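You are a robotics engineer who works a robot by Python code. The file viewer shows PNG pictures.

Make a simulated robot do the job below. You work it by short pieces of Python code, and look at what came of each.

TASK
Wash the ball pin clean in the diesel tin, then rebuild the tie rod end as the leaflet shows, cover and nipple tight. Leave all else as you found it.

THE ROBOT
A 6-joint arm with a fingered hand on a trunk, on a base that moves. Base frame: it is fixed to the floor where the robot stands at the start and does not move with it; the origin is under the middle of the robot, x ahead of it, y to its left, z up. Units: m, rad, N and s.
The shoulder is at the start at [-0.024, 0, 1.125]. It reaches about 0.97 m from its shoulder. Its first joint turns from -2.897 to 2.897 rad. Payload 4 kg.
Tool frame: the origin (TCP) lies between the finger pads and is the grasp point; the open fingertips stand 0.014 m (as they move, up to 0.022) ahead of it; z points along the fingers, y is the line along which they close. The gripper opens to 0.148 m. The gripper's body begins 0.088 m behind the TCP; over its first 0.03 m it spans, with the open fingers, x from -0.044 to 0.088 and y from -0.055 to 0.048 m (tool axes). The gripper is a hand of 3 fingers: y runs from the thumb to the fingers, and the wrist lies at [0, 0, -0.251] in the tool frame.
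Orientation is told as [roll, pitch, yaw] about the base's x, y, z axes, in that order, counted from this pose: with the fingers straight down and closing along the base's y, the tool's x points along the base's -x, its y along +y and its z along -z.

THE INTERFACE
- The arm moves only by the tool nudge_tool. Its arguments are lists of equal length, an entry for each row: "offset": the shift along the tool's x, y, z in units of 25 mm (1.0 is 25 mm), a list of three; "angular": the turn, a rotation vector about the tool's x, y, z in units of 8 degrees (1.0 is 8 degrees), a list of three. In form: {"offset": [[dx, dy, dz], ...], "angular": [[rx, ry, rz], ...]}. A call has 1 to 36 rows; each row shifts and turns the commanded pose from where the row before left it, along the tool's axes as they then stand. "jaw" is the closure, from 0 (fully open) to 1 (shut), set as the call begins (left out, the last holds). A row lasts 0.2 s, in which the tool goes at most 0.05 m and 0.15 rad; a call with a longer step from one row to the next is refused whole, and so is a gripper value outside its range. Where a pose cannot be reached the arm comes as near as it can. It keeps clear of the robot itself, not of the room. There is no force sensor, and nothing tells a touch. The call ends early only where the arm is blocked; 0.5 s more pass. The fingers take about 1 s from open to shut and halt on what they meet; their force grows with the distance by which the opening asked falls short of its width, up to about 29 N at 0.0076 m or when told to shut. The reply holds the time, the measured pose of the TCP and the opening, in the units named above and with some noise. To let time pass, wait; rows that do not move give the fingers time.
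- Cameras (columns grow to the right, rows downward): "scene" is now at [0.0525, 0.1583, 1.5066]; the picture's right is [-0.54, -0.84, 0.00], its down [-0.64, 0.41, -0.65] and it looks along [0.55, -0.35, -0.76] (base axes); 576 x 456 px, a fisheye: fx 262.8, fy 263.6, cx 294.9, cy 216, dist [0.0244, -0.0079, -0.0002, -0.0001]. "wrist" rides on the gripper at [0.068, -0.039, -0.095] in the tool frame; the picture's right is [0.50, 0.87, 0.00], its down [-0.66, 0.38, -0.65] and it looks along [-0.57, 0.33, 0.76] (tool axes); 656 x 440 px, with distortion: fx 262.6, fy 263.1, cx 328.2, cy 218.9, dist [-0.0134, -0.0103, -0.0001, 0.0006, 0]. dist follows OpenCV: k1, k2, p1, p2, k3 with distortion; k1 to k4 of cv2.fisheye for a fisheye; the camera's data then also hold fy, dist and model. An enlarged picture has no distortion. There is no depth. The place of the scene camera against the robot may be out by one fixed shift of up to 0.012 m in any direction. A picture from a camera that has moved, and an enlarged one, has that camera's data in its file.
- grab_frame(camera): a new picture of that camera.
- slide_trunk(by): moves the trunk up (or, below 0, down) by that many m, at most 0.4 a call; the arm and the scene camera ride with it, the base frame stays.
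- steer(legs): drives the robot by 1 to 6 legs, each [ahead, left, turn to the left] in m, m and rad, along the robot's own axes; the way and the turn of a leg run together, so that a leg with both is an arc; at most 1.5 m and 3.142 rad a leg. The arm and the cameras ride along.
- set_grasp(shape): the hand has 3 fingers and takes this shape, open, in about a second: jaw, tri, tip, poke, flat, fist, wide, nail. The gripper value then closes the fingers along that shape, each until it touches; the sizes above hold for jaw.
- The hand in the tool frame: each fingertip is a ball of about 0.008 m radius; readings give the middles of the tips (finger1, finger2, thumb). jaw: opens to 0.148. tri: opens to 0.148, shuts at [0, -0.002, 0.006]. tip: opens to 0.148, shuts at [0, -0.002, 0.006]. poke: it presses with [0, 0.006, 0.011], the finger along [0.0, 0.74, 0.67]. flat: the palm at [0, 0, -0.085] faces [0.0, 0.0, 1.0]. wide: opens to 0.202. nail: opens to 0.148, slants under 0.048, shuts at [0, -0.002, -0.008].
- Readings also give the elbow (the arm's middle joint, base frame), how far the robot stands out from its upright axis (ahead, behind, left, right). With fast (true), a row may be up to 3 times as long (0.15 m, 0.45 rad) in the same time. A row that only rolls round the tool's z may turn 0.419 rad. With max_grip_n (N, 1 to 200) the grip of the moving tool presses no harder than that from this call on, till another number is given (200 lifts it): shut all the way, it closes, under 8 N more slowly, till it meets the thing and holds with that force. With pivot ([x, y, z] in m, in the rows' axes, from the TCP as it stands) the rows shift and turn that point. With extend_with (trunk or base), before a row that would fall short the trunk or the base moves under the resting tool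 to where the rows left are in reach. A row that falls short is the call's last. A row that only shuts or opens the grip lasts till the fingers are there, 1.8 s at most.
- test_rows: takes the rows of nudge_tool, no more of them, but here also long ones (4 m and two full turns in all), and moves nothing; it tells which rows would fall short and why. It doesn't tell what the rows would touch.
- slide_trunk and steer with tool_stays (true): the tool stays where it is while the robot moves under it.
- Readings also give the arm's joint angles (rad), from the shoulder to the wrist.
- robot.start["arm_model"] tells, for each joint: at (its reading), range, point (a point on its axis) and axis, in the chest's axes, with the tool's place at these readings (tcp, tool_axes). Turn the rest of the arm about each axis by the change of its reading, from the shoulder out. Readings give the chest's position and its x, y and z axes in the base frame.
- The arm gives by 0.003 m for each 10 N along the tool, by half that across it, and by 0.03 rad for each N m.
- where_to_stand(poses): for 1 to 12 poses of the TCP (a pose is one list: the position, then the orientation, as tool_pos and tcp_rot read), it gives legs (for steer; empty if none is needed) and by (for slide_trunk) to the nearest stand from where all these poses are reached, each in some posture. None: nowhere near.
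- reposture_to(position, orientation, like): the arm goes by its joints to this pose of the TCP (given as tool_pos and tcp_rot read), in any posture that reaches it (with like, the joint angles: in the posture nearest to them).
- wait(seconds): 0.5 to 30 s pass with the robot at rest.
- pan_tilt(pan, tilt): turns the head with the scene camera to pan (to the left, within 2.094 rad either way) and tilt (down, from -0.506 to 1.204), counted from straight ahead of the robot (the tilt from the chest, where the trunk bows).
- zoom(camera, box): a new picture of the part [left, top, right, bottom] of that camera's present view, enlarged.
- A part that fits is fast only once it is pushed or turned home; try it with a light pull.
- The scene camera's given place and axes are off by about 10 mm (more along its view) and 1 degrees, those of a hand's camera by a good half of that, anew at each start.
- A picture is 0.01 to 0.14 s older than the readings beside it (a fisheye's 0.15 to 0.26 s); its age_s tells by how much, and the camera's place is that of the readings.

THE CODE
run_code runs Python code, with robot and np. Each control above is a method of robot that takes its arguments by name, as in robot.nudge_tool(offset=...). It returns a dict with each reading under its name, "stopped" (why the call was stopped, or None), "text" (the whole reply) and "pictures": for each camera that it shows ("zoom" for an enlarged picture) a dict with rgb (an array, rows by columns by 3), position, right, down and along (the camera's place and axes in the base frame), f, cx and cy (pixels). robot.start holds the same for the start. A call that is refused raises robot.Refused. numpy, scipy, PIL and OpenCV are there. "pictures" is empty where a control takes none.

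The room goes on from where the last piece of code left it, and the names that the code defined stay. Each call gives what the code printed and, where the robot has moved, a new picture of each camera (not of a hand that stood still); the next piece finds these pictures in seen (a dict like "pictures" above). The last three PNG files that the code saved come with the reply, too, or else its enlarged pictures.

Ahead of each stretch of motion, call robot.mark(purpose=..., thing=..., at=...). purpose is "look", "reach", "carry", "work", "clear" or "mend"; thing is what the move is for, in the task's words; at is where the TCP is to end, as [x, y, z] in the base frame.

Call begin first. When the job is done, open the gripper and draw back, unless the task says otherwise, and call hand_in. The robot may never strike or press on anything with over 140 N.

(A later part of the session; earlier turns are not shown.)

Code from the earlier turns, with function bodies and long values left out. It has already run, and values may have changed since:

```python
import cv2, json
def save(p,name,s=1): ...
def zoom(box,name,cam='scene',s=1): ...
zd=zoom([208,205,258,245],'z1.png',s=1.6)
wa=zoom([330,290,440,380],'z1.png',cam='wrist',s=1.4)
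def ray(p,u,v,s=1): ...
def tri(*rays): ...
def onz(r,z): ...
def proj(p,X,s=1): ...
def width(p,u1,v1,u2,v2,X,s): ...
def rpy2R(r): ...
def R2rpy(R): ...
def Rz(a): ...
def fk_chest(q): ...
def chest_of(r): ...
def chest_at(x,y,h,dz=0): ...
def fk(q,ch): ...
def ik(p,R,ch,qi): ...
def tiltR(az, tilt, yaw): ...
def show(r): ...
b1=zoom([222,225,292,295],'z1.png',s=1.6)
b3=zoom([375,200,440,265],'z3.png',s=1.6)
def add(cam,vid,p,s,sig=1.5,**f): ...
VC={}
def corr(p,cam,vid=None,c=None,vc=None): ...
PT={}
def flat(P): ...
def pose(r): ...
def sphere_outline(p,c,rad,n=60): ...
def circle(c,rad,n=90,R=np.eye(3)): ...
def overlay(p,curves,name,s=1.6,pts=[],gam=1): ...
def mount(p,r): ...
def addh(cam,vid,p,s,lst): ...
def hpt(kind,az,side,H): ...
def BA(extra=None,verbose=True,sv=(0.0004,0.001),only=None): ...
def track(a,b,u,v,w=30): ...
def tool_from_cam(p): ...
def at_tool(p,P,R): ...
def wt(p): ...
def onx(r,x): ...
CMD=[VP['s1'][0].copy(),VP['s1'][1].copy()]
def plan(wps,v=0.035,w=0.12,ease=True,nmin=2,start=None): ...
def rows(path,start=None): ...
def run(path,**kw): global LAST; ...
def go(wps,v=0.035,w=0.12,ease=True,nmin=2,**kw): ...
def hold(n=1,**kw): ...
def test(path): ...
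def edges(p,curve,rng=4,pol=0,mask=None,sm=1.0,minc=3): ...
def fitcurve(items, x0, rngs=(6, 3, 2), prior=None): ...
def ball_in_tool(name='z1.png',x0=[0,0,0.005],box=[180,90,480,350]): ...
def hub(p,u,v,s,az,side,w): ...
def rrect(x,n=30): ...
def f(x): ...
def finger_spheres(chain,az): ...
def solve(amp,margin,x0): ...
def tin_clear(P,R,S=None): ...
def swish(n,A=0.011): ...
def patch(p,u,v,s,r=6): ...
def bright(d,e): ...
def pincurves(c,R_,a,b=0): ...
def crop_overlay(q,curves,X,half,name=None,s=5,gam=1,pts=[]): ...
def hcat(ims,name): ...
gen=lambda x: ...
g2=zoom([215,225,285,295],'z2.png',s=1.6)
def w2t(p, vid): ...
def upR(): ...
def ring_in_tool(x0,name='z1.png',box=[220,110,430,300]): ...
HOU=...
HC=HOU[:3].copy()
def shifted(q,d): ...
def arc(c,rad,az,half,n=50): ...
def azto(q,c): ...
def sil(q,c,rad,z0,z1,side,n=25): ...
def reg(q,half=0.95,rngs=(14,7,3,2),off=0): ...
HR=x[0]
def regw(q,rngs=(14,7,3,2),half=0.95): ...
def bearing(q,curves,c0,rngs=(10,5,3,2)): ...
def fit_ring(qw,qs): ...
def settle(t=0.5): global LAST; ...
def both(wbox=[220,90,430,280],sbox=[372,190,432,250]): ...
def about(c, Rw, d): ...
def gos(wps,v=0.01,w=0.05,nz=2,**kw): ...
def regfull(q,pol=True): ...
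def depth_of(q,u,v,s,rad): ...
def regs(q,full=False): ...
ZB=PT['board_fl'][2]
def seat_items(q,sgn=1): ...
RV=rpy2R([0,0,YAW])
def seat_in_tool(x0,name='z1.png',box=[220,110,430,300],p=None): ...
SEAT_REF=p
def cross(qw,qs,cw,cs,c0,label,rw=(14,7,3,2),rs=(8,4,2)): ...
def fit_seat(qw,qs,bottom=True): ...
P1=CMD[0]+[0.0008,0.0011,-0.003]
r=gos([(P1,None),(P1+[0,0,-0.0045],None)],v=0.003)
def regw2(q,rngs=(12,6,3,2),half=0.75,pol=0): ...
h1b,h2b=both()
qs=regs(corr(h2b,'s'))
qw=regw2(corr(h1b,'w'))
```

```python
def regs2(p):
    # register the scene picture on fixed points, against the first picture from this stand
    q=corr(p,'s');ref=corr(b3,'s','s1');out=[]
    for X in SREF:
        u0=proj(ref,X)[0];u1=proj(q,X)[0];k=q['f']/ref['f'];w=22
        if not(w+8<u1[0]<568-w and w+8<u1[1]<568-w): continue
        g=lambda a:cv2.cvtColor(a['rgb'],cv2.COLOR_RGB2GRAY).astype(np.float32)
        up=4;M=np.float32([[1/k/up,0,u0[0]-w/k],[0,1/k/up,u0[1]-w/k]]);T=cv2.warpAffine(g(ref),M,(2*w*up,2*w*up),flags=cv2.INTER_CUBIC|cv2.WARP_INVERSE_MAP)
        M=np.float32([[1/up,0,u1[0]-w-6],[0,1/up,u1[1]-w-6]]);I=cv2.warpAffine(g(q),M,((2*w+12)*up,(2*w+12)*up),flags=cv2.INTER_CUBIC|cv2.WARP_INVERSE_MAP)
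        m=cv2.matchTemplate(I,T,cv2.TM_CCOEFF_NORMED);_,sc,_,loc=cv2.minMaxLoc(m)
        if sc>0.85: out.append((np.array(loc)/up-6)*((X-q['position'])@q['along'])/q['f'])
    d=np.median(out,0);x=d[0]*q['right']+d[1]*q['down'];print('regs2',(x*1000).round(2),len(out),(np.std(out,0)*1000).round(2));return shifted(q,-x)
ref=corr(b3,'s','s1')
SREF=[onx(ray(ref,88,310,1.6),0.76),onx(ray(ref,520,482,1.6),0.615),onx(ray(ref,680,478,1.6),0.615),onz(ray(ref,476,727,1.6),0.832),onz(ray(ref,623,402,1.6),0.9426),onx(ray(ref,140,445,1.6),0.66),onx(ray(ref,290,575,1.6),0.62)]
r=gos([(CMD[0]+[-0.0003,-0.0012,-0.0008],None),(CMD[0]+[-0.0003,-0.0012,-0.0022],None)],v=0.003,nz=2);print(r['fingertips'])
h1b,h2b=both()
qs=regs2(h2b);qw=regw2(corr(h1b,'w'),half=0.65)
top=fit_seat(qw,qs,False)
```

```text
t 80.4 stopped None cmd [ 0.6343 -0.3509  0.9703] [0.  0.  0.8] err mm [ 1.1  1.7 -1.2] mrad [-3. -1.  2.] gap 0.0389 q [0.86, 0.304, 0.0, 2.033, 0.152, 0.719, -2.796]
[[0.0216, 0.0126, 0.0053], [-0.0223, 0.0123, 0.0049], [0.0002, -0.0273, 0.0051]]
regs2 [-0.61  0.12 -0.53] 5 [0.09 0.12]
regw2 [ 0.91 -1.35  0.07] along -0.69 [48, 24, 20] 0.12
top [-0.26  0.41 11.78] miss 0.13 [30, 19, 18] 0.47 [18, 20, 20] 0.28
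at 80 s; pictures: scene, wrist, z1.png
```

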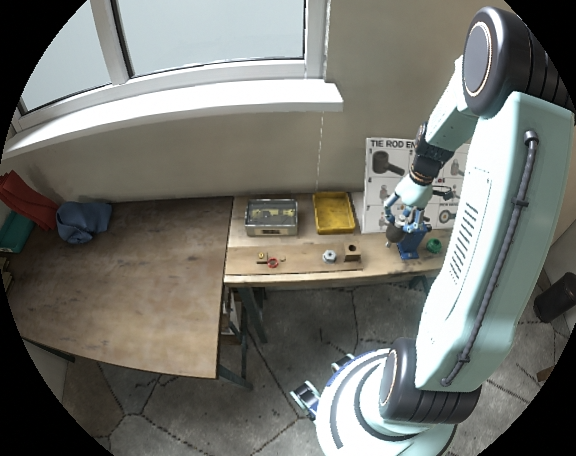

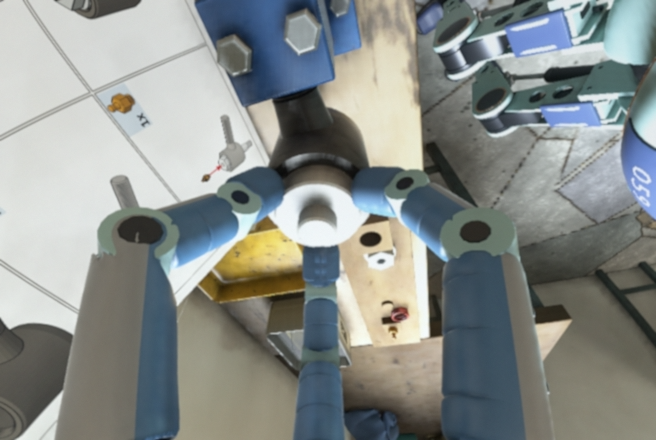

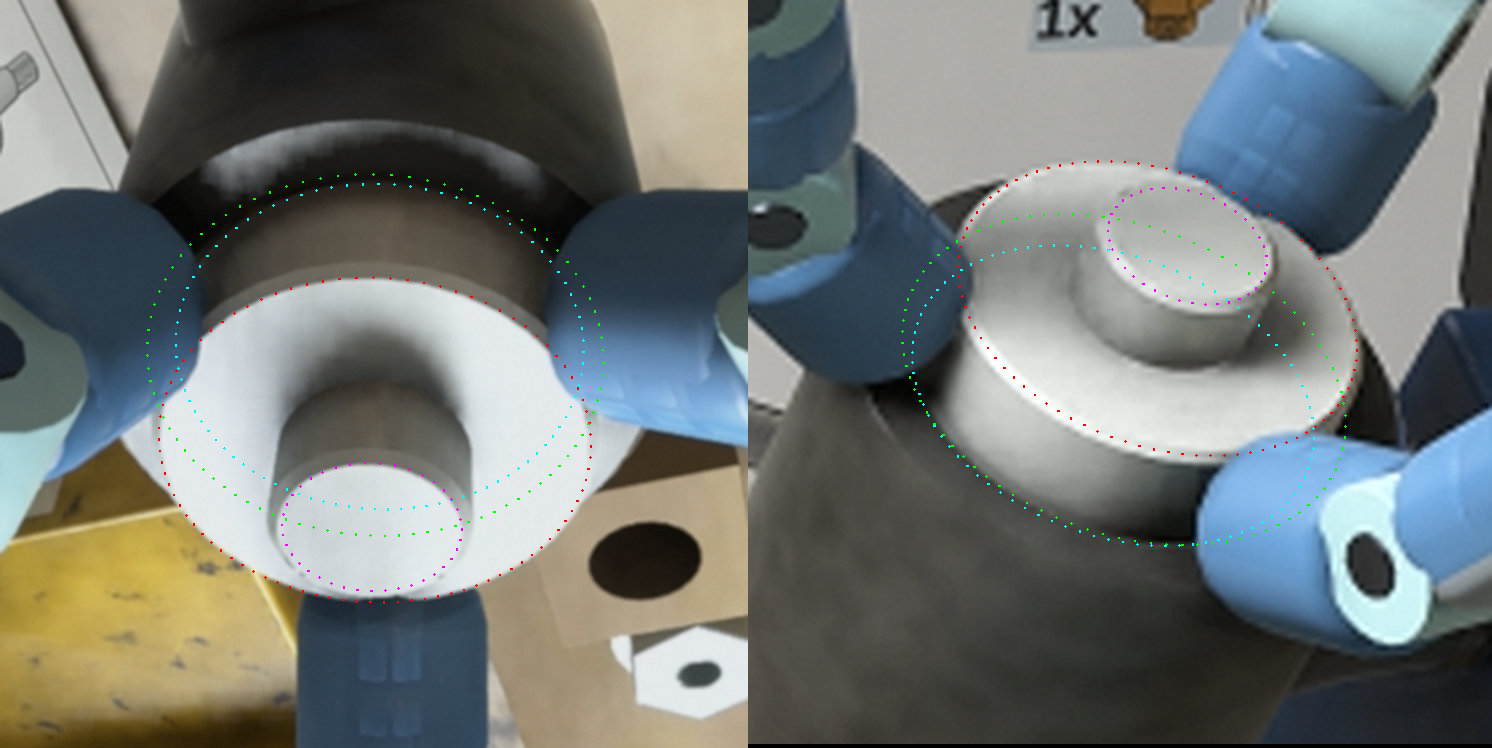

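```python
robot.mark(purpose='clear',thing='white upper seat',at=CMD[0].tolist())
r=hold(1,jaw=0.66);settle();print(r['fingertips'])
h1b,h2b=both(wbox=[240,100,410,260],sbox=[372,195,432,255])
qw=regfull(corr(h1b,'w'));qs=regs2(h2b)
cur=lambda d:[circle(HC,HOU[4]),circle(HC-[0,0,d],0.0198),circle(HC-[0,0,d-0.0095],0.0078,40)]
overlay(qw,cur(0.024),'z1.png',s=1.6,gam=0.7);overlay(qs,cur(0.024),'z2.png',s=1.6,gam=0.7)
```

```text
t 81.5 stopped None cmd [ 0.6343 -0.3509  0.9703] [0.  0.  0.8] err mm [ 0.7  1.1 -1.3] mrad [-3. -1.  2.] gap 0.0492 q [0.859, 0.305, 0.0, 2.035, 0.15, 0.717, -2.794]
settled err mm [ 0.7  1.1 -1.1] gap 0.0484
[[0.028, 0.0158, 0.0052], [-0.0276, 0.0165, 0.0062], [-0.0009, -0.0318, 0.0061]]
regfull [1.37 0.29 0.54] [65, 84] 0.26
regs2 [-0.3   0.44 -0.27] 5 [0.14 0.12]
at 82 s; pictures: scene, wrist, z1.png, z2.png
```

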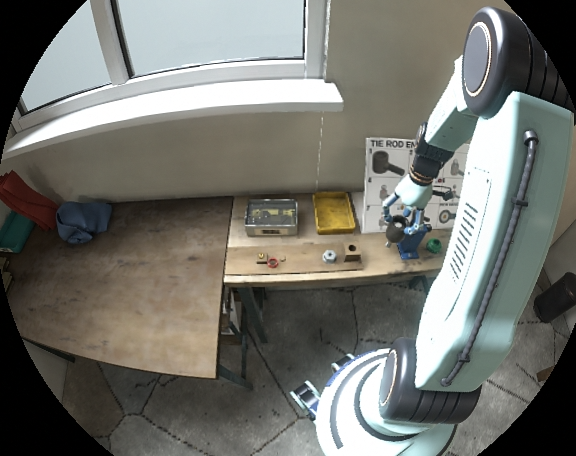

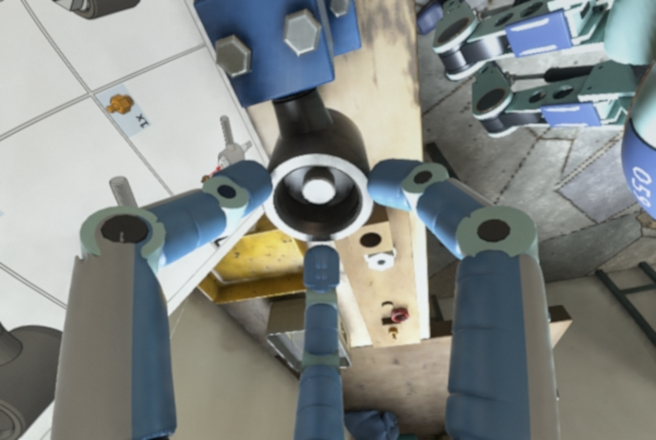

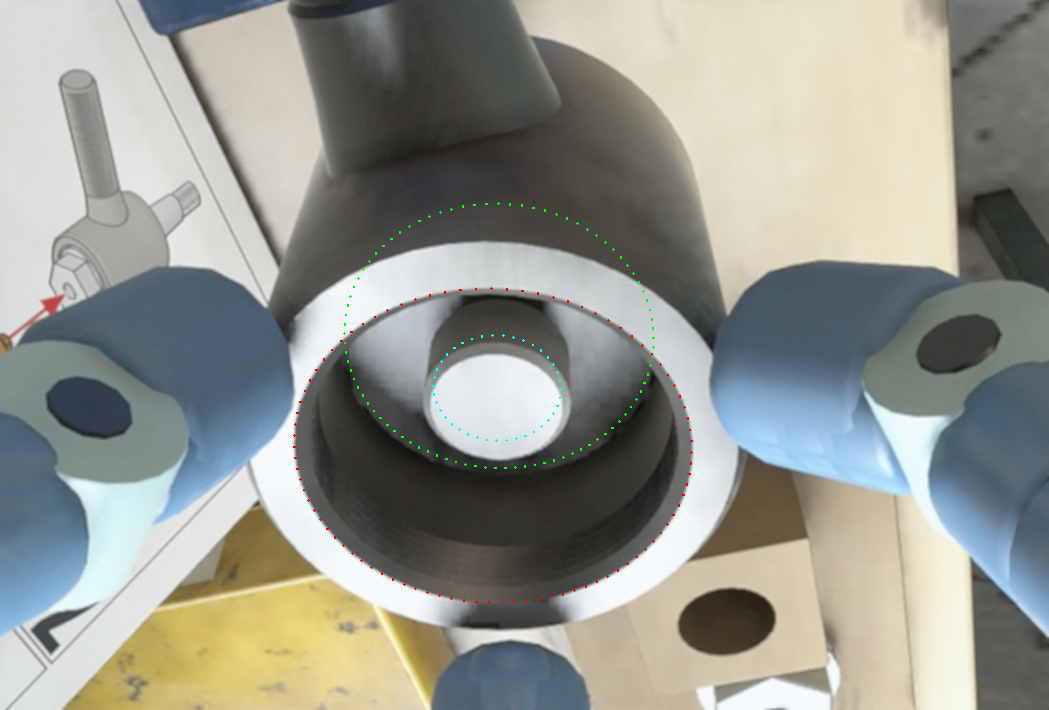

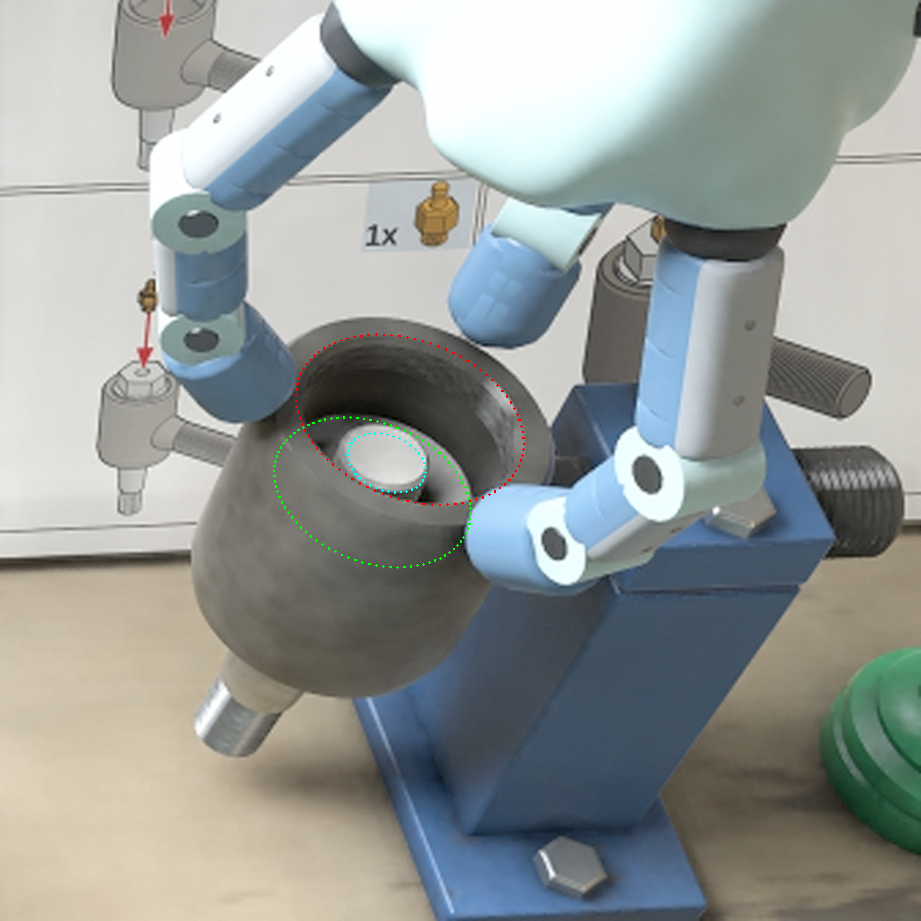

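```python
boss=cross(qw,qs,[(lambda c:circle(c,0.0079,50),0)],[(lambda c:arc(c,0.0083,azto(qs,HC)+np.pi,1.8),0)],HC-[0,0,0.0125],'boss top',rw=(6,3,2),rs=(4,2))
aw,as_=azto(qw,HC),azto(qs,HC)
for q,a in((qw,aw+np.pi-0.8),(qw,aw+np.pi+0.8),(qs,as_+np.pi-0.65),(qs,as_+np.pi+0.65)):
    x,n,e=fitcurve([(q,lambda x:arc(HC-[0,0,x[0]],0.0200,a,0.25,15),-1,None)],[0.024],rngs=(5,3));print(round(np.degrees(a)%360),x,n,e)
qb1=corr(b1,'s','s1');qzd=corr(zd,'s','s0');qwa=corr(wa,'w','w0');qg2=corr(g2,'s','s4');qp=corr(SEAT_REF,'w')
S_=PT['spr'];cur=[circle(S_,0.0148),circle(S_,0.0118),circle([S_[0],S_[1],ZB+0.0015],0.0148),np.array([PT[k] for k in('nb_fl','nb_fr','nb_br','nb_bl')])]
hcat([crop_overlay(qb1,cur,S_,70,s=4),crop_overlay(qzd,cur,S_,65,s=4),crop_overlay(qwa,cur,S_,45,s=5)],'z1.png')
print(S_,[PT[k] for k in('nb_fl','nb_fr','nb_br','nb_bl','peg','nip_top')])
for k in('nb_fr','nb_br','peg','nip_top'): d=PT[k]-S_;print(k,np.hypot(*d[:2]),np.degrees(np.arctan2(d[1],d[0])))
```

```text
boss top [  0.32   1.13 -12.28] miss 0.19 [46] 0.36 [48] 0.32
26 [0.0231] [15] 0.11402992335640802
118 [0.0226] [11] 0.13505862270721494
287 [0.0225] [15] 0.1924514542505585
2 [0.0231] [15] 0.12663794328653102
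[0.5951 0.0026 0.8404] [array([0.5948, 0.0498, 0.8423]), array([0.5954, 0.0184, 0.8426]), array([0.6263, 0.0191, 0.8432]), array([0.6269, 0.0509, 0.8413]), array([ 0.6126, -0.0252,  0.8338]), array([0.6113, 0.0348, 0.8599])]
nb_fr 0.015710771759466002 88.8499048430453
nb_br 0.03524863878843986 27.74739050284121
peg 0.03285748064504455 -57.84265725703748
nip_top 0.03595469570280005 63.25266178958018
at 82 s; pictures: z1.png
```

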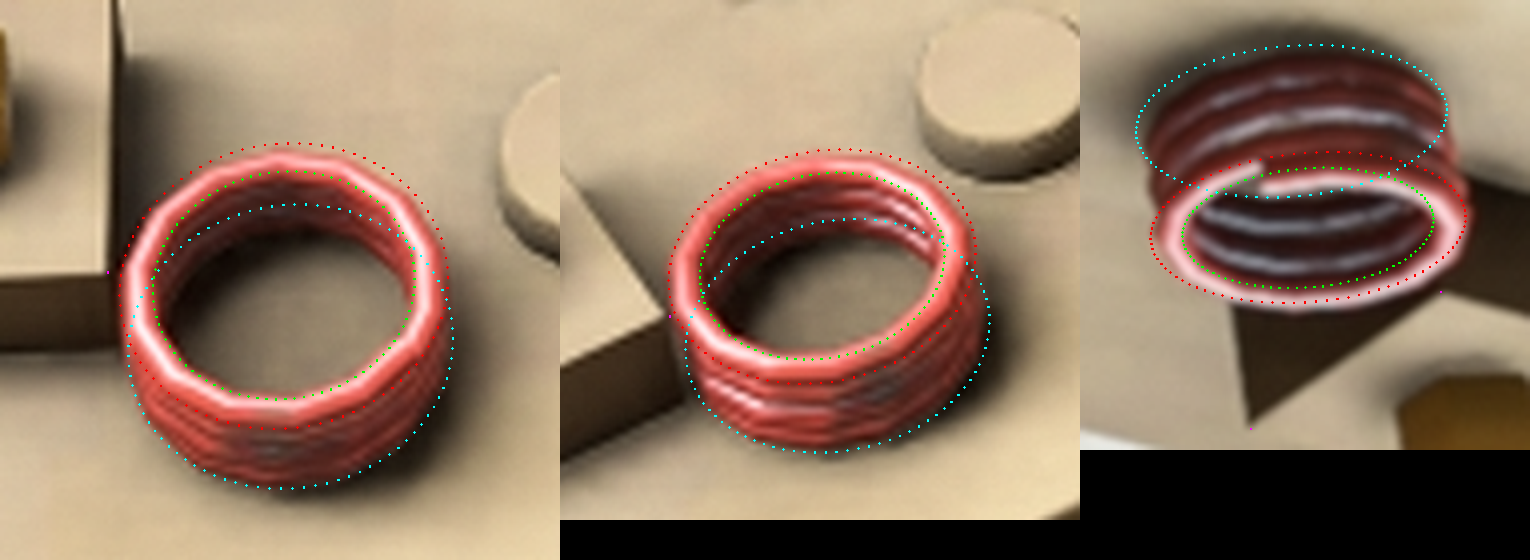

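```python
RSP=rpy2R([0,0,np.radians(95)]);SPR=np.array([0.5951,0.0026,0.8415])
robot.mark(purpose='reach',thing='spring',at=[0.5951,0.0026,0.844])
path=plan([([0.634,-0.345,0.992],None),([0.62,-0.2,0.975],[0,0,1.15]),([0.598,-0.02,0.905],RSP),([SPR[0],SPR[1],0.866],RSP)],v=0.032)
r=run(path[:3]);r=run(path[3:]+[path[-1]]*2,jaw=0.70) if False else None
```

```text
t 83.0 stopped None cmd [ 0.6317 -0.3163  0.9901] [0.    0.    0.901] err mm [ 1.1  1.  -1. ] mrad [-5. -5. -3.] gap 0.0484 q [0.784, 0.241, 0.0, 2.056, 0.131, 0.749, -2.8]
at 83 s; pictures: scene, wrist
```

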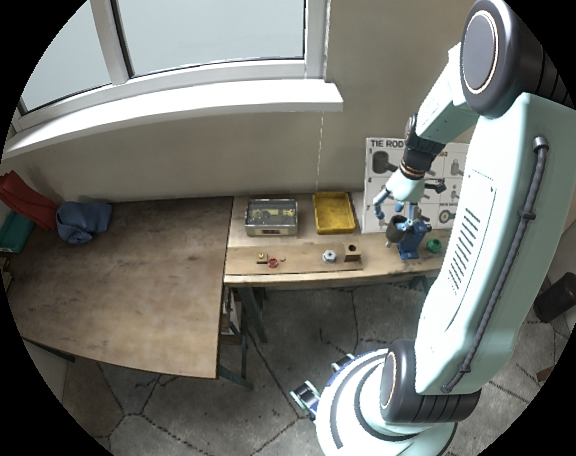

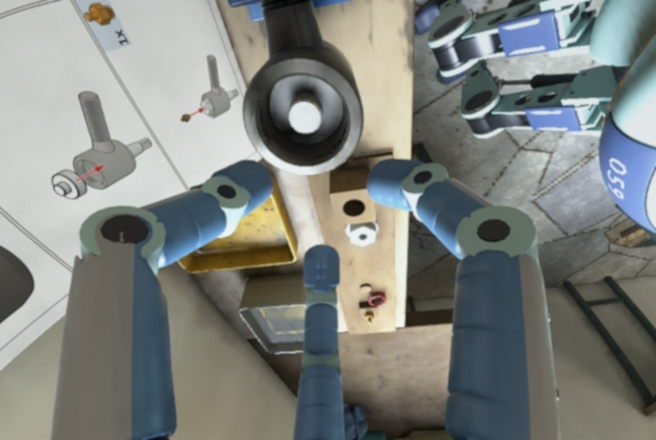

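```python
SEATVIEW=robot.zoom(camera='wrist',box=[220,30,390,190])['pictures']['zoom']
r=run(path[3:]+[path[-1]]*2,jaw=0.70);print(r['fingertips'])
m1=zoom([200,90,450,330],'z1.png',cam='wrist',s=1.6)
m2=zoom([243,232,303,292],'z2.png',s=1.5)
```

```text
t 85.9 stopped None cmd [0.5951 0.0026 0.866 ] [0.    0.    1.658] err mm [ 0.9 -1.8 -1. ] mrad [ 2.  0. -3.] gap 0.0449 q [0.003, 0.494, 0.0, 2.046, 0.002, 0.469, -2.688]
[[0.0261, 0.0151, 0.0061], [-0.0263, 0.0149, 0.0059], [-0.0003, -0.0298, 0.0051]]
at 86 s; pictures: scene, wrist, z1.png, z2.png
```

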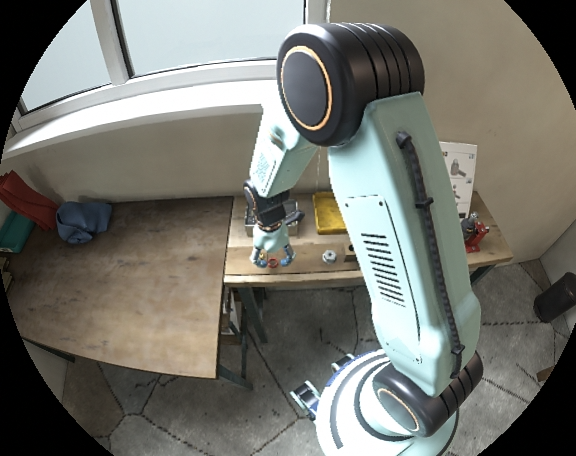

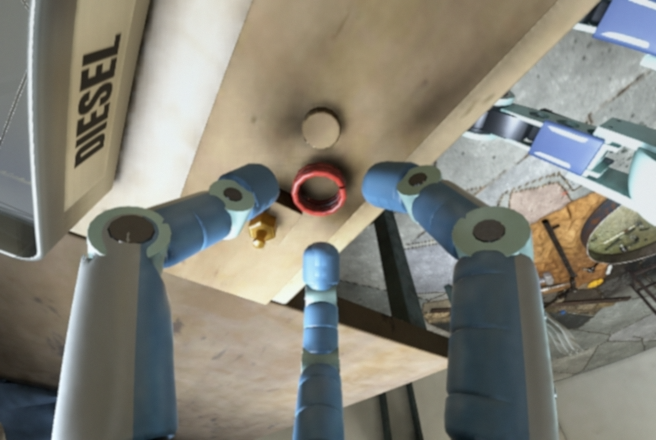

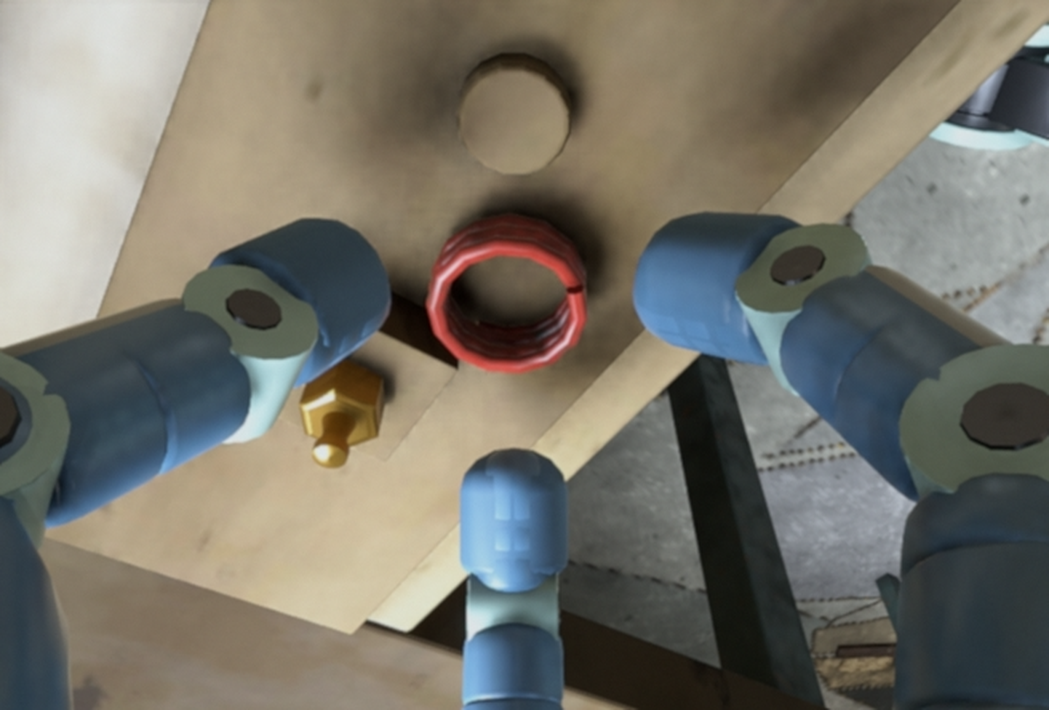

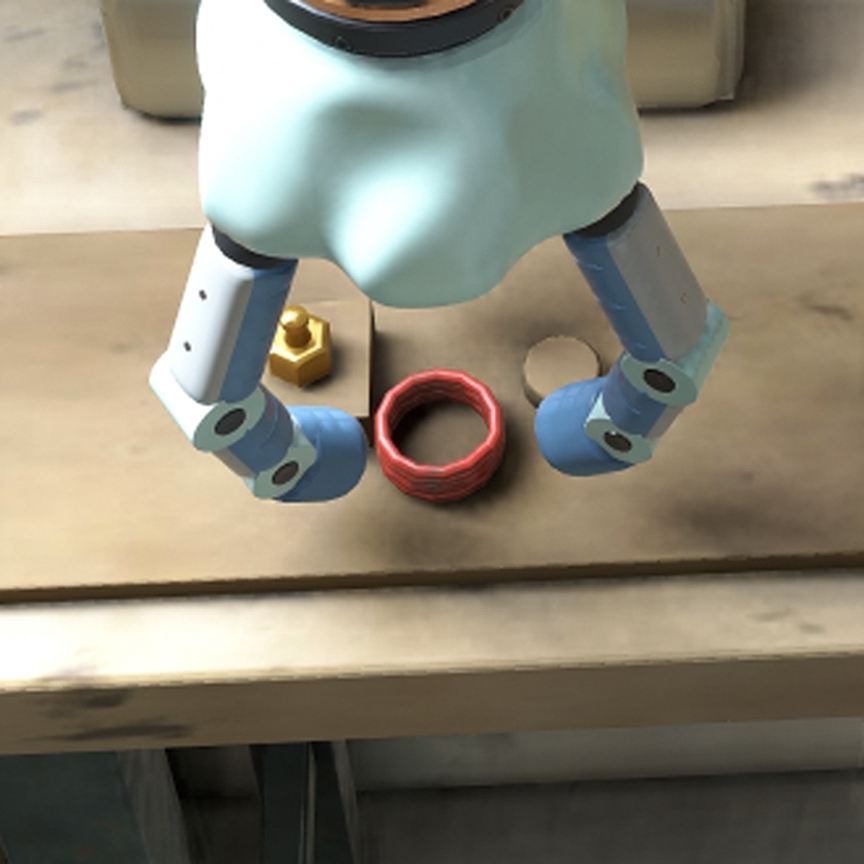

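```python
add('w','w5',m1,1.6,sig=2,peg=(514,118),nip_top=(330,452),nb_fr=(459,367),nb_fl=(388,460),board_fl=(353,633))
BA(flat,sv=(0.001,0.0015),only=['nip_top','nb_fr','spr','cov','bolt_f']);print(VC['w5'])
qm=corr(m1,'w','w5');qb1=corr(b1,'s','s1');qzd=corr(zd,'s','s0')
def torus_edge(q,c,Rm,rw,s,n=60,az=None,half=np.pi):
    t=(0 if az is None else az)+np.linspace(-half,half,n);C=np.array(c)+Rm*np.stack([np.cos(t),np.sin(t),0*t],1);T=np.stack([-np.sin(t),np.cos(t),0*t],1)
    V=C-q['position'];N=np.cross(T,V);N/=np.linalg.norm(N,axis=1)[:,None];N*=np.sign(np.sum(N*(C-c),1))[:,None]
    return C+s*rw*N
def spr_items(q,g):
    az=azto(q,g)
    return [(q,lambda x:torus_edge(q,x[:3],x[3],0.0015,1,30,az+np.pi,1.6),0,None),(q,lambda x:torus_edge(q,x[:3],x[3],0.0015,-1,30,az,1.0),0,None)]
x,n,e=fitcurve(spr_items(qm,SPR)+spr_items(qb1,SPR)+spr_items(qzd,SPR),[0.5951,0.0026,0.8402,0.0130],rngs=(5,3,2));print(x,n,e);SPRF=x
hcat([crop_overlay(q,[torus_edge(q,x[:3],x[3],0.0015,1),torus_edge(q,x[:3],x[3],0.0015,-1),circle([x[0],x[1],ZB],x[3]+0.0005)],x[:3],70,s=4) for q in(qm,qb1)],'z1.png')
P,R=w2t(m1,'w5');print('tool',P,'spring-tool',x[:3]-P,'cmd',CMD[0])
```

```text
outlier w0 lab_bl [-3.7106  3.2891]
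  hand w1 tip 270 [22.8961 13.4435]
  hand s1 tip 30 [-4.3698 -6.6936]
rms 0.5661318392735653
{'s': array([-0.0061,  0.0091,  0.0218,  0.0011,  0.0055,  0.0003]), 'w': array([ 0.0039, -0.0063,  0.0005, -0.0145, -0.0004,  0.0018])} 
 {'s': array([0.0025, 0.0021, 0.0015, 0.0028, 0.0032, 0.0016]), 'w': array([0.0004, 0.0006, 0.0007, 0.0018, 0.0019, 0.0019])} {'hd': array([ 0.0785,  0.0089, -0.0166]), 'hm': array([ 0.0666,  0.0097, -0.0487])}
nip_top [0.6116 0.0348 0.8599] [0.6 0.6 1. ]
spr [0.5954 0.0027 0.8403] [0.7 0.6 1.1]
nb_fr [0.596  0.0185 0.8422] [0.6 0.6 1. ]
cov [ 0.6098 -0.1615  0.8499] [1.1 0.6 1.7]
bolt_f [ 0.623  -0.4187  0.9425] [0.7 0.5 1. ]
[ 0.0006  0.0003  0.0002 -0.0002  0.0004 -0.0002]
[0.5951 0.0029 0.8382 0.0121] [24, 27, 19, 30, 25, 9] 0.5141653182138656
tool [0.5952 0.0012 0.8638] spring-tool [-0.0001  0.0017 -0.0256] cmd [0.5951 0.0026 0.866 ]
at 86 s; pictures: z1.png
```

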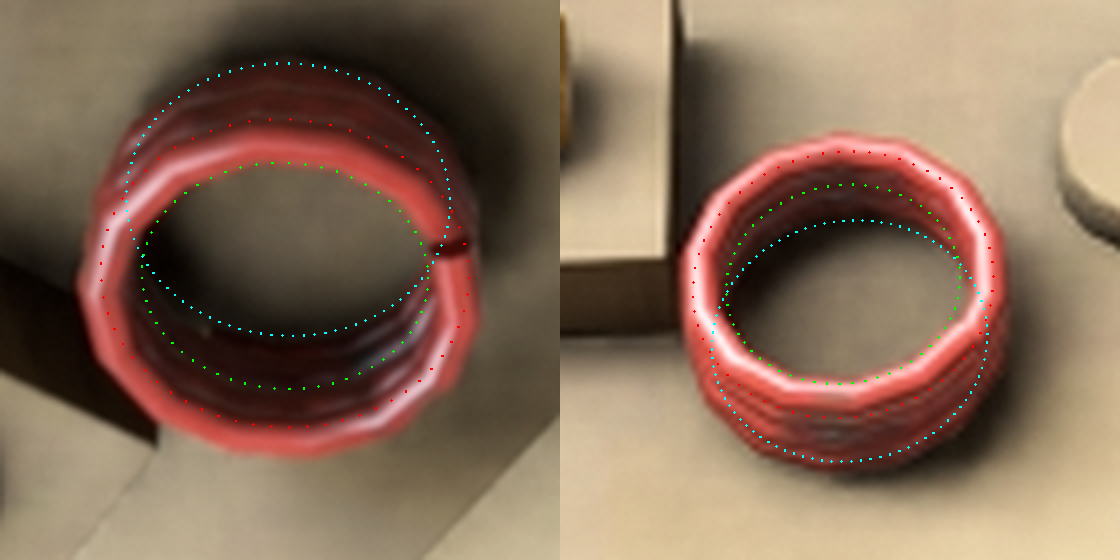

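```python
def red(q):
    a=q['rgb'].astype(float)+4;m=np.clip((a[...,0]/(a[...,1]+a[...,2])*2-1.35)/0.5,0,1)*255;p=dict(q);p['rgb']=np.repeat(m[...,None],3,2).astype(np.uint8);return p
def spr_items(q,g,H=None,far=1.6,near=1.3):
    az=azto(q,g);q=red(q)
    return [(q,lambda x:torus_edge(q,x[:3],x[3],0.0015,1,30,az+np.pi,far),-1,None),(q,lambda x:torus_edge(q,[x[0],x[1],ZB+0.0015],x[3],0.0015,1,30,az,near),-1,None)]
x,n,e=fitcurve(spr_items(qm,SPR)+spr_items(qb1,SPR)+spr_items(qzd,SPR),[0.5951,0.0026,0.8405,0.0132],rngs=(6,3,2));print(x,n,e);SPRF=x
hcat([crop_overlay(q,[torus_edge(q,x[:3],x[3],0.0015,1),torus_edge(q,x[:3],x[3],0.0015,-1),torus_edge(q,[x[0],x[1],ZB+0.0015],x[3],0.0015,1)],x[:3],70,s=4) for q in(qm,qb1)],'z1.png')
print('spring-tool',x[:3]-P)
```

```text
[0.5948 0.0029 0.8409 0.0128] [23, 27, 20, 28, 26, 27] 0.5325497409906643
spring-tool [-0.0004  0.0017 -0.023 ]
at 86 s; pictures: z1.png
```

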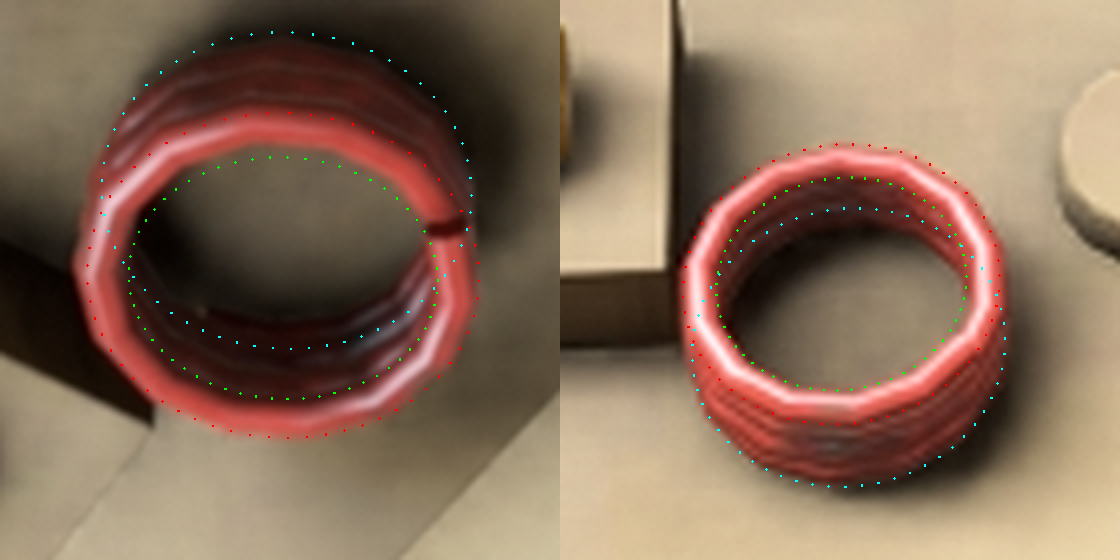

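```python
def spring_in_tool(x0,name='z1.png',p=None):
    p=p or robot.zoom(camera='wrist',box=[230,120,420,290])['pictures']['zoom'];q=wt(p);qr=red(q);az=np.radians(-30)
    items=[(qr,lambda x:torus_edge(q,x[:3],0.0128,0.0015,1,15,az+np.pi-1.1,0.6),-1,None),(qr,lambda x:torus_edge(q,x[:3],0.0128,0.0015,1,15,az+np.pi+1.1,0.6),-1,None),(qr,lambda x:torus_edge(q,x[:3]+[0,0,0.011],0.0128,0.0015,1,20,az,0.8),-1,None),(qr,lambda x:torus_edge(q,x[:3],0.0128,0.0015,-1,20,az,0.8),1,None)]
    x,n,e=fitcurve(items,x0,rngs=(16,8,4,3))
    overlay(q,[torus_edge(q,x,0.0128,0.0015,1),torus_edge(q,x+[0,0,0.011],0.0128,0.0015,1)],name,s=1.6);print('spring top wire in tool',x,n,round(e,2),'world',CMD[1]@x);return x,p
path=plan([([0.595,0.0035,0.8452],RSP)],v=0.01)
r=run(path+[path[-1]]);print(r['fingertips'])
x,p=spring_in_tool([0,0,0.0035])
m2=zoom([243,232,303,292],'z2.png',s=1.5)
```

```text
t 87.3 stopped None cmd [0.595  0.0035 0.8452] [0.    0.    1.658] err mm [ 1.4  1.2 -1.3] mrad [ 2.  0. -3.] gap 0.0449 q [-0.002, 0.546, 0.0, 2.035, 0.002, 0.428, -2.681]
[[0.0261, 0.0151, 0.0061], [-0.0263, 0.0149, 0.0059], [-0.0003, -0.0298, 0.0051]]
spring top wire in tool [-0.0005  0.0019  0.0045] [15, 6, 19, 0] 0.53 world [-0.002   0.0003 -0.0045]
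at 87 s; pictures: scene, wrist, z1.png, z2.png
```

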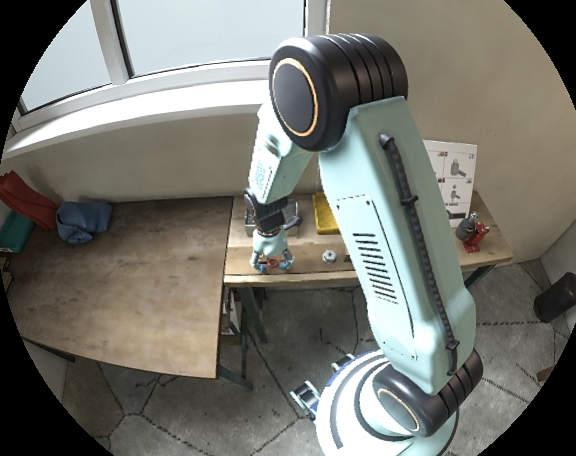

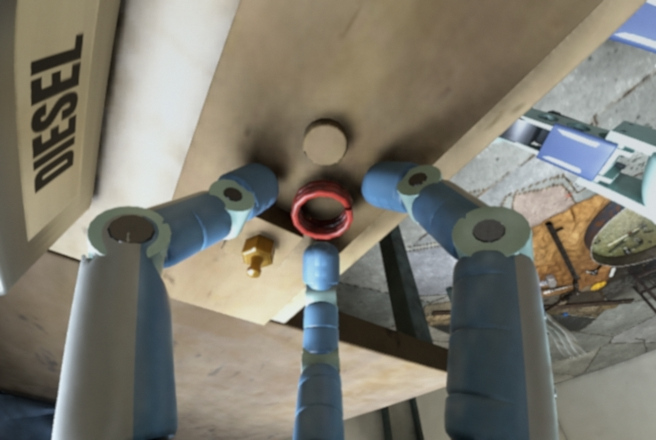

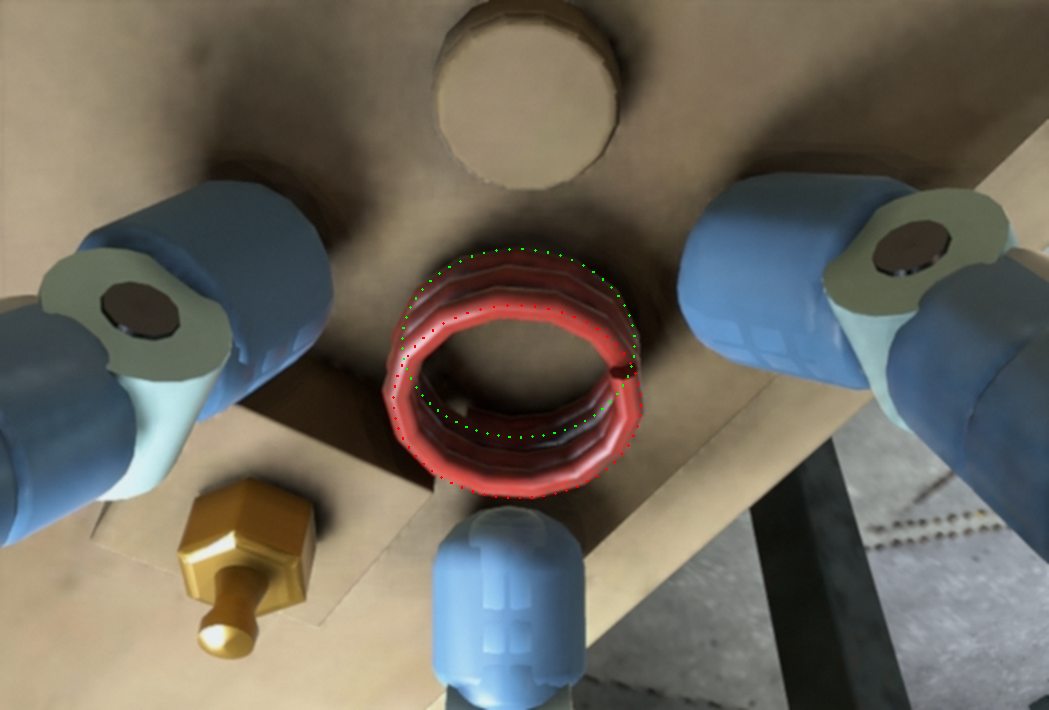

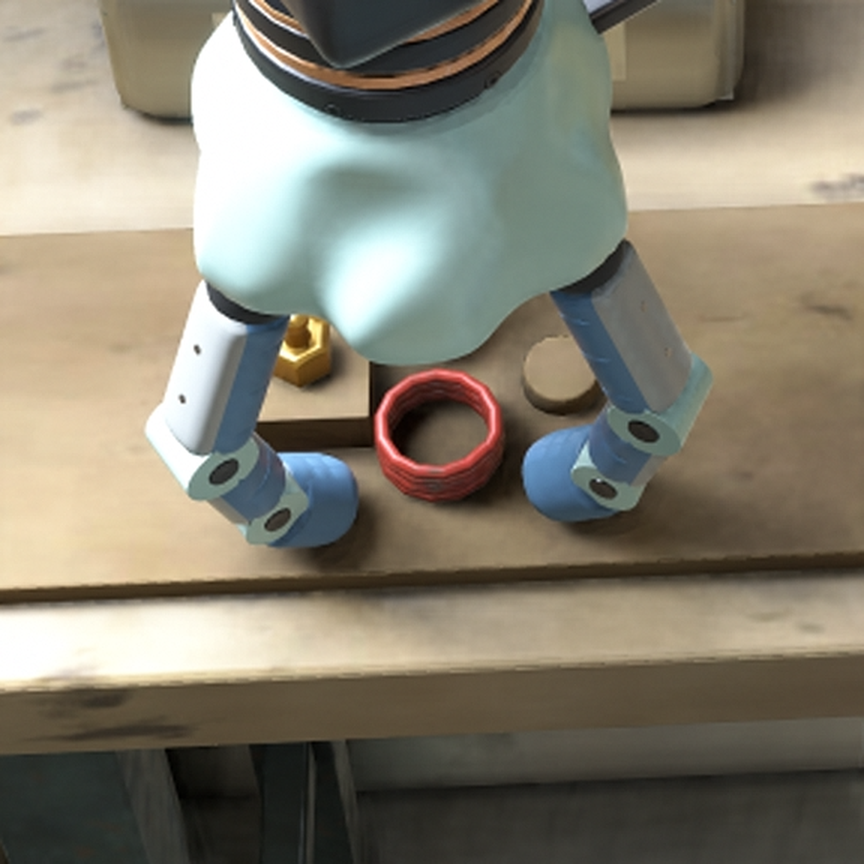

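```python
r=hold(1,jaw=1.0,max_grip_n=5);print(r['fingertips'])
x,p=spring_in_tool([0,0,0.003])
m2=zoom([243,232,303,292],'z2.png',s=1.5)
```

```text
t 88.9 stopped None cmd [0.595  0.0035 0.8452] [0.    0.    1.658] err mm [ 1.4  1.2 -1.3] mrad [ 2.  0. -3.] gap 0.0256 q [-0.002, 0.546, 0.0, 2.035, 0.002, 0.428, -2.681]
[[0.0184, 0.0098, 0.0057], [-0.017, 0.0087, 0.0066], [-0.0001, -0.0213, 0.0064]]
spring top wire in tool [0.001  0.0005 0.0029] [13, 6, 20, 1] 0.42 world [-0.0004 -0.001  -0.0029]
at 89 s; pictures: scene, wrist, z1.png, z2.png
```

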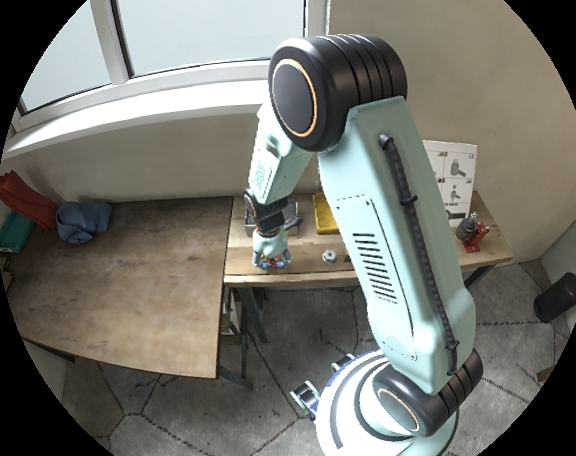

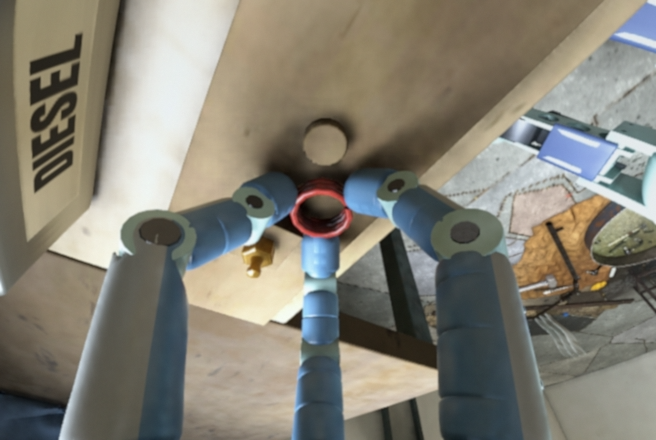

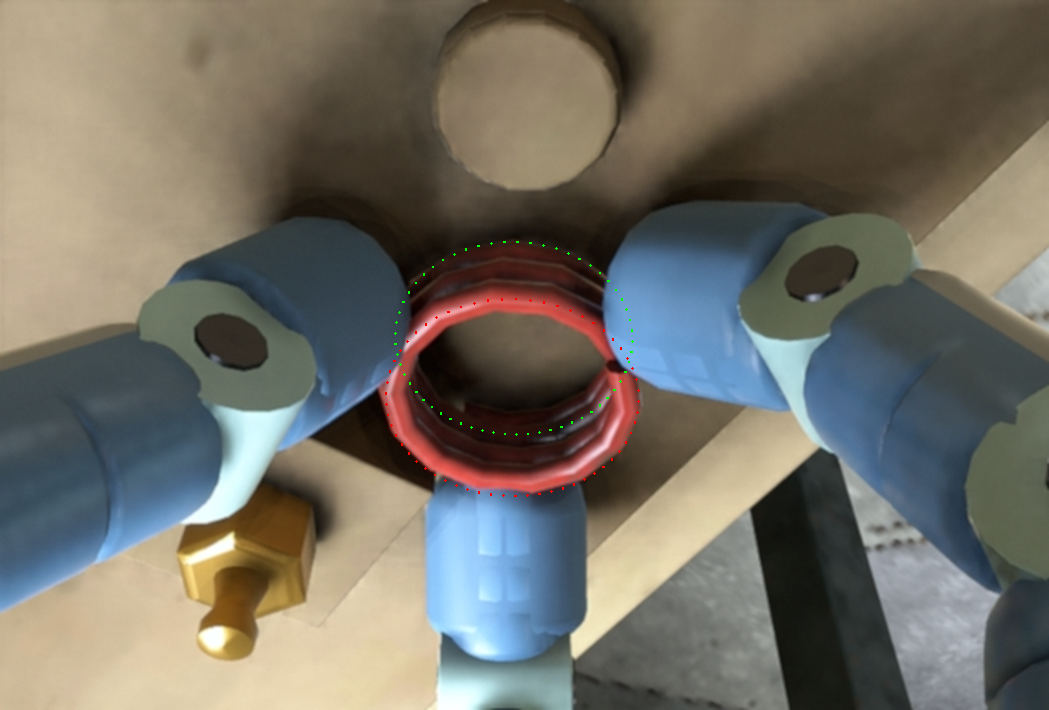

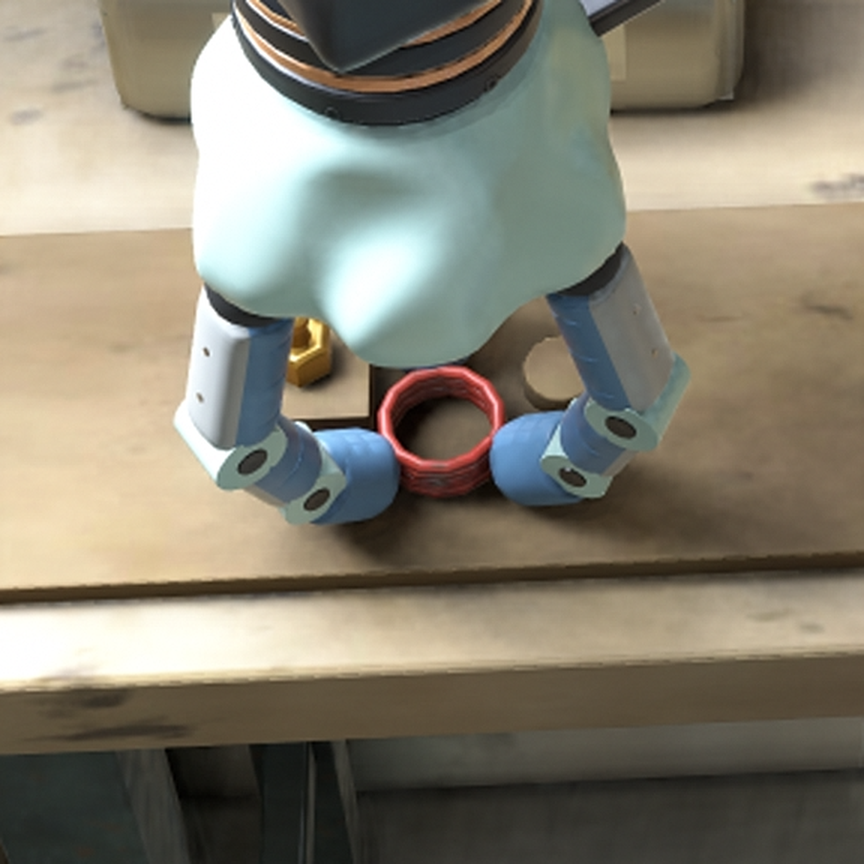

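```python
robot.mark(purpose='carry',thing='spring',at=[HC[0],HC[1],0.971])
path=plan([([0.595,0.001,0.885],RSP),([0.615,-0.16,0.97],[0,0,1.25]),([0.631,-0.305,0.998],[0,0,0.88]),([HC[0]-0.0005,HC[1]+0.0005,0.977],RV)],v=0.032)
r=run(path+[path[-1]]*3);print(r['fingertips'])
def fit_spring(qw,qs):
    aw,as_=azto(qw,HC),azto(qs,HC);c0=CMD[0]+[0.001,0,-0.003];rw_,rs_=red(qw),red(qs)
    te=lambda q,c,s,az,h:torus_edge(q,c,0.0128,0.0015,s,20,az,h)
    top=cross(rw_,rs_,[(lambda c:te(qw,c,1,aw+np.pi-1.0,0.6),-1),(lambda c:te(qw,c,1,aw+np.pi+1.0,0.6),-1),(lambda c:te(qw,c-[0,0,0.0105],1,aw,0.7),-1)],
      [(lambda c:te(qs,c,1,as_+np.pi-0.9,0.6),-1),(lambda c:te(qs,c,1,as_+np.pi+0.9,0.6),-1),(lambda c:te(qs,c-[0,0,0.0105],1,as_,0.7),-1)],c0,'top wire',rw=(20,10,4),rs=(8,4,3))
    cur=lambda q:[torus_edge(q,top,0.0128,0.0015,1),circle(HC,HOU[4]),torus_edge(q,top-[0,0,0.0105],0.0128,0.0015,1)]
    hcat([crop_overlay(qw,cur(qw),HC,170,s=2.2),crop_overlay(qs,cur(qs),HC,120,s=3.1)],'z1.png');return top
h1b,h2b=both()
qs=regs2(h2b);qw=regw2(corr(h1b,'w'),half=0.75)
top=fit_spring(qw,qs)
```

```text
t 92.8 stopped None cmd [ 0.6348 -0.3503  0.977 ] [0.  0.  0.8] err mm [-0.1  0.7 -2.4] mrad [ 1.  0. -1.] gap 0.0254 q [0.86, 0.297, 0.0, 2.028, 0.154, 0.733, -2.794]
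[[0.0197, 0.0108, 0.006], [-0.017, 0.0099, 0.0068], [0.0, -0.0206, 0.005]]
regs2 [-0.6   0.2  -0.53] 5 [0.06 0.12]
regw2 [ 0.16 -1.01  0.33] along -0.82 [45, 24, 25] 0.1
top wire [-1.6   0.69 15.47] miss 0.74 [4, 20, 20] 1.63 [20, 20, 18] 0.48
at 93 s; pictures: scene, wrist, z1.png
```

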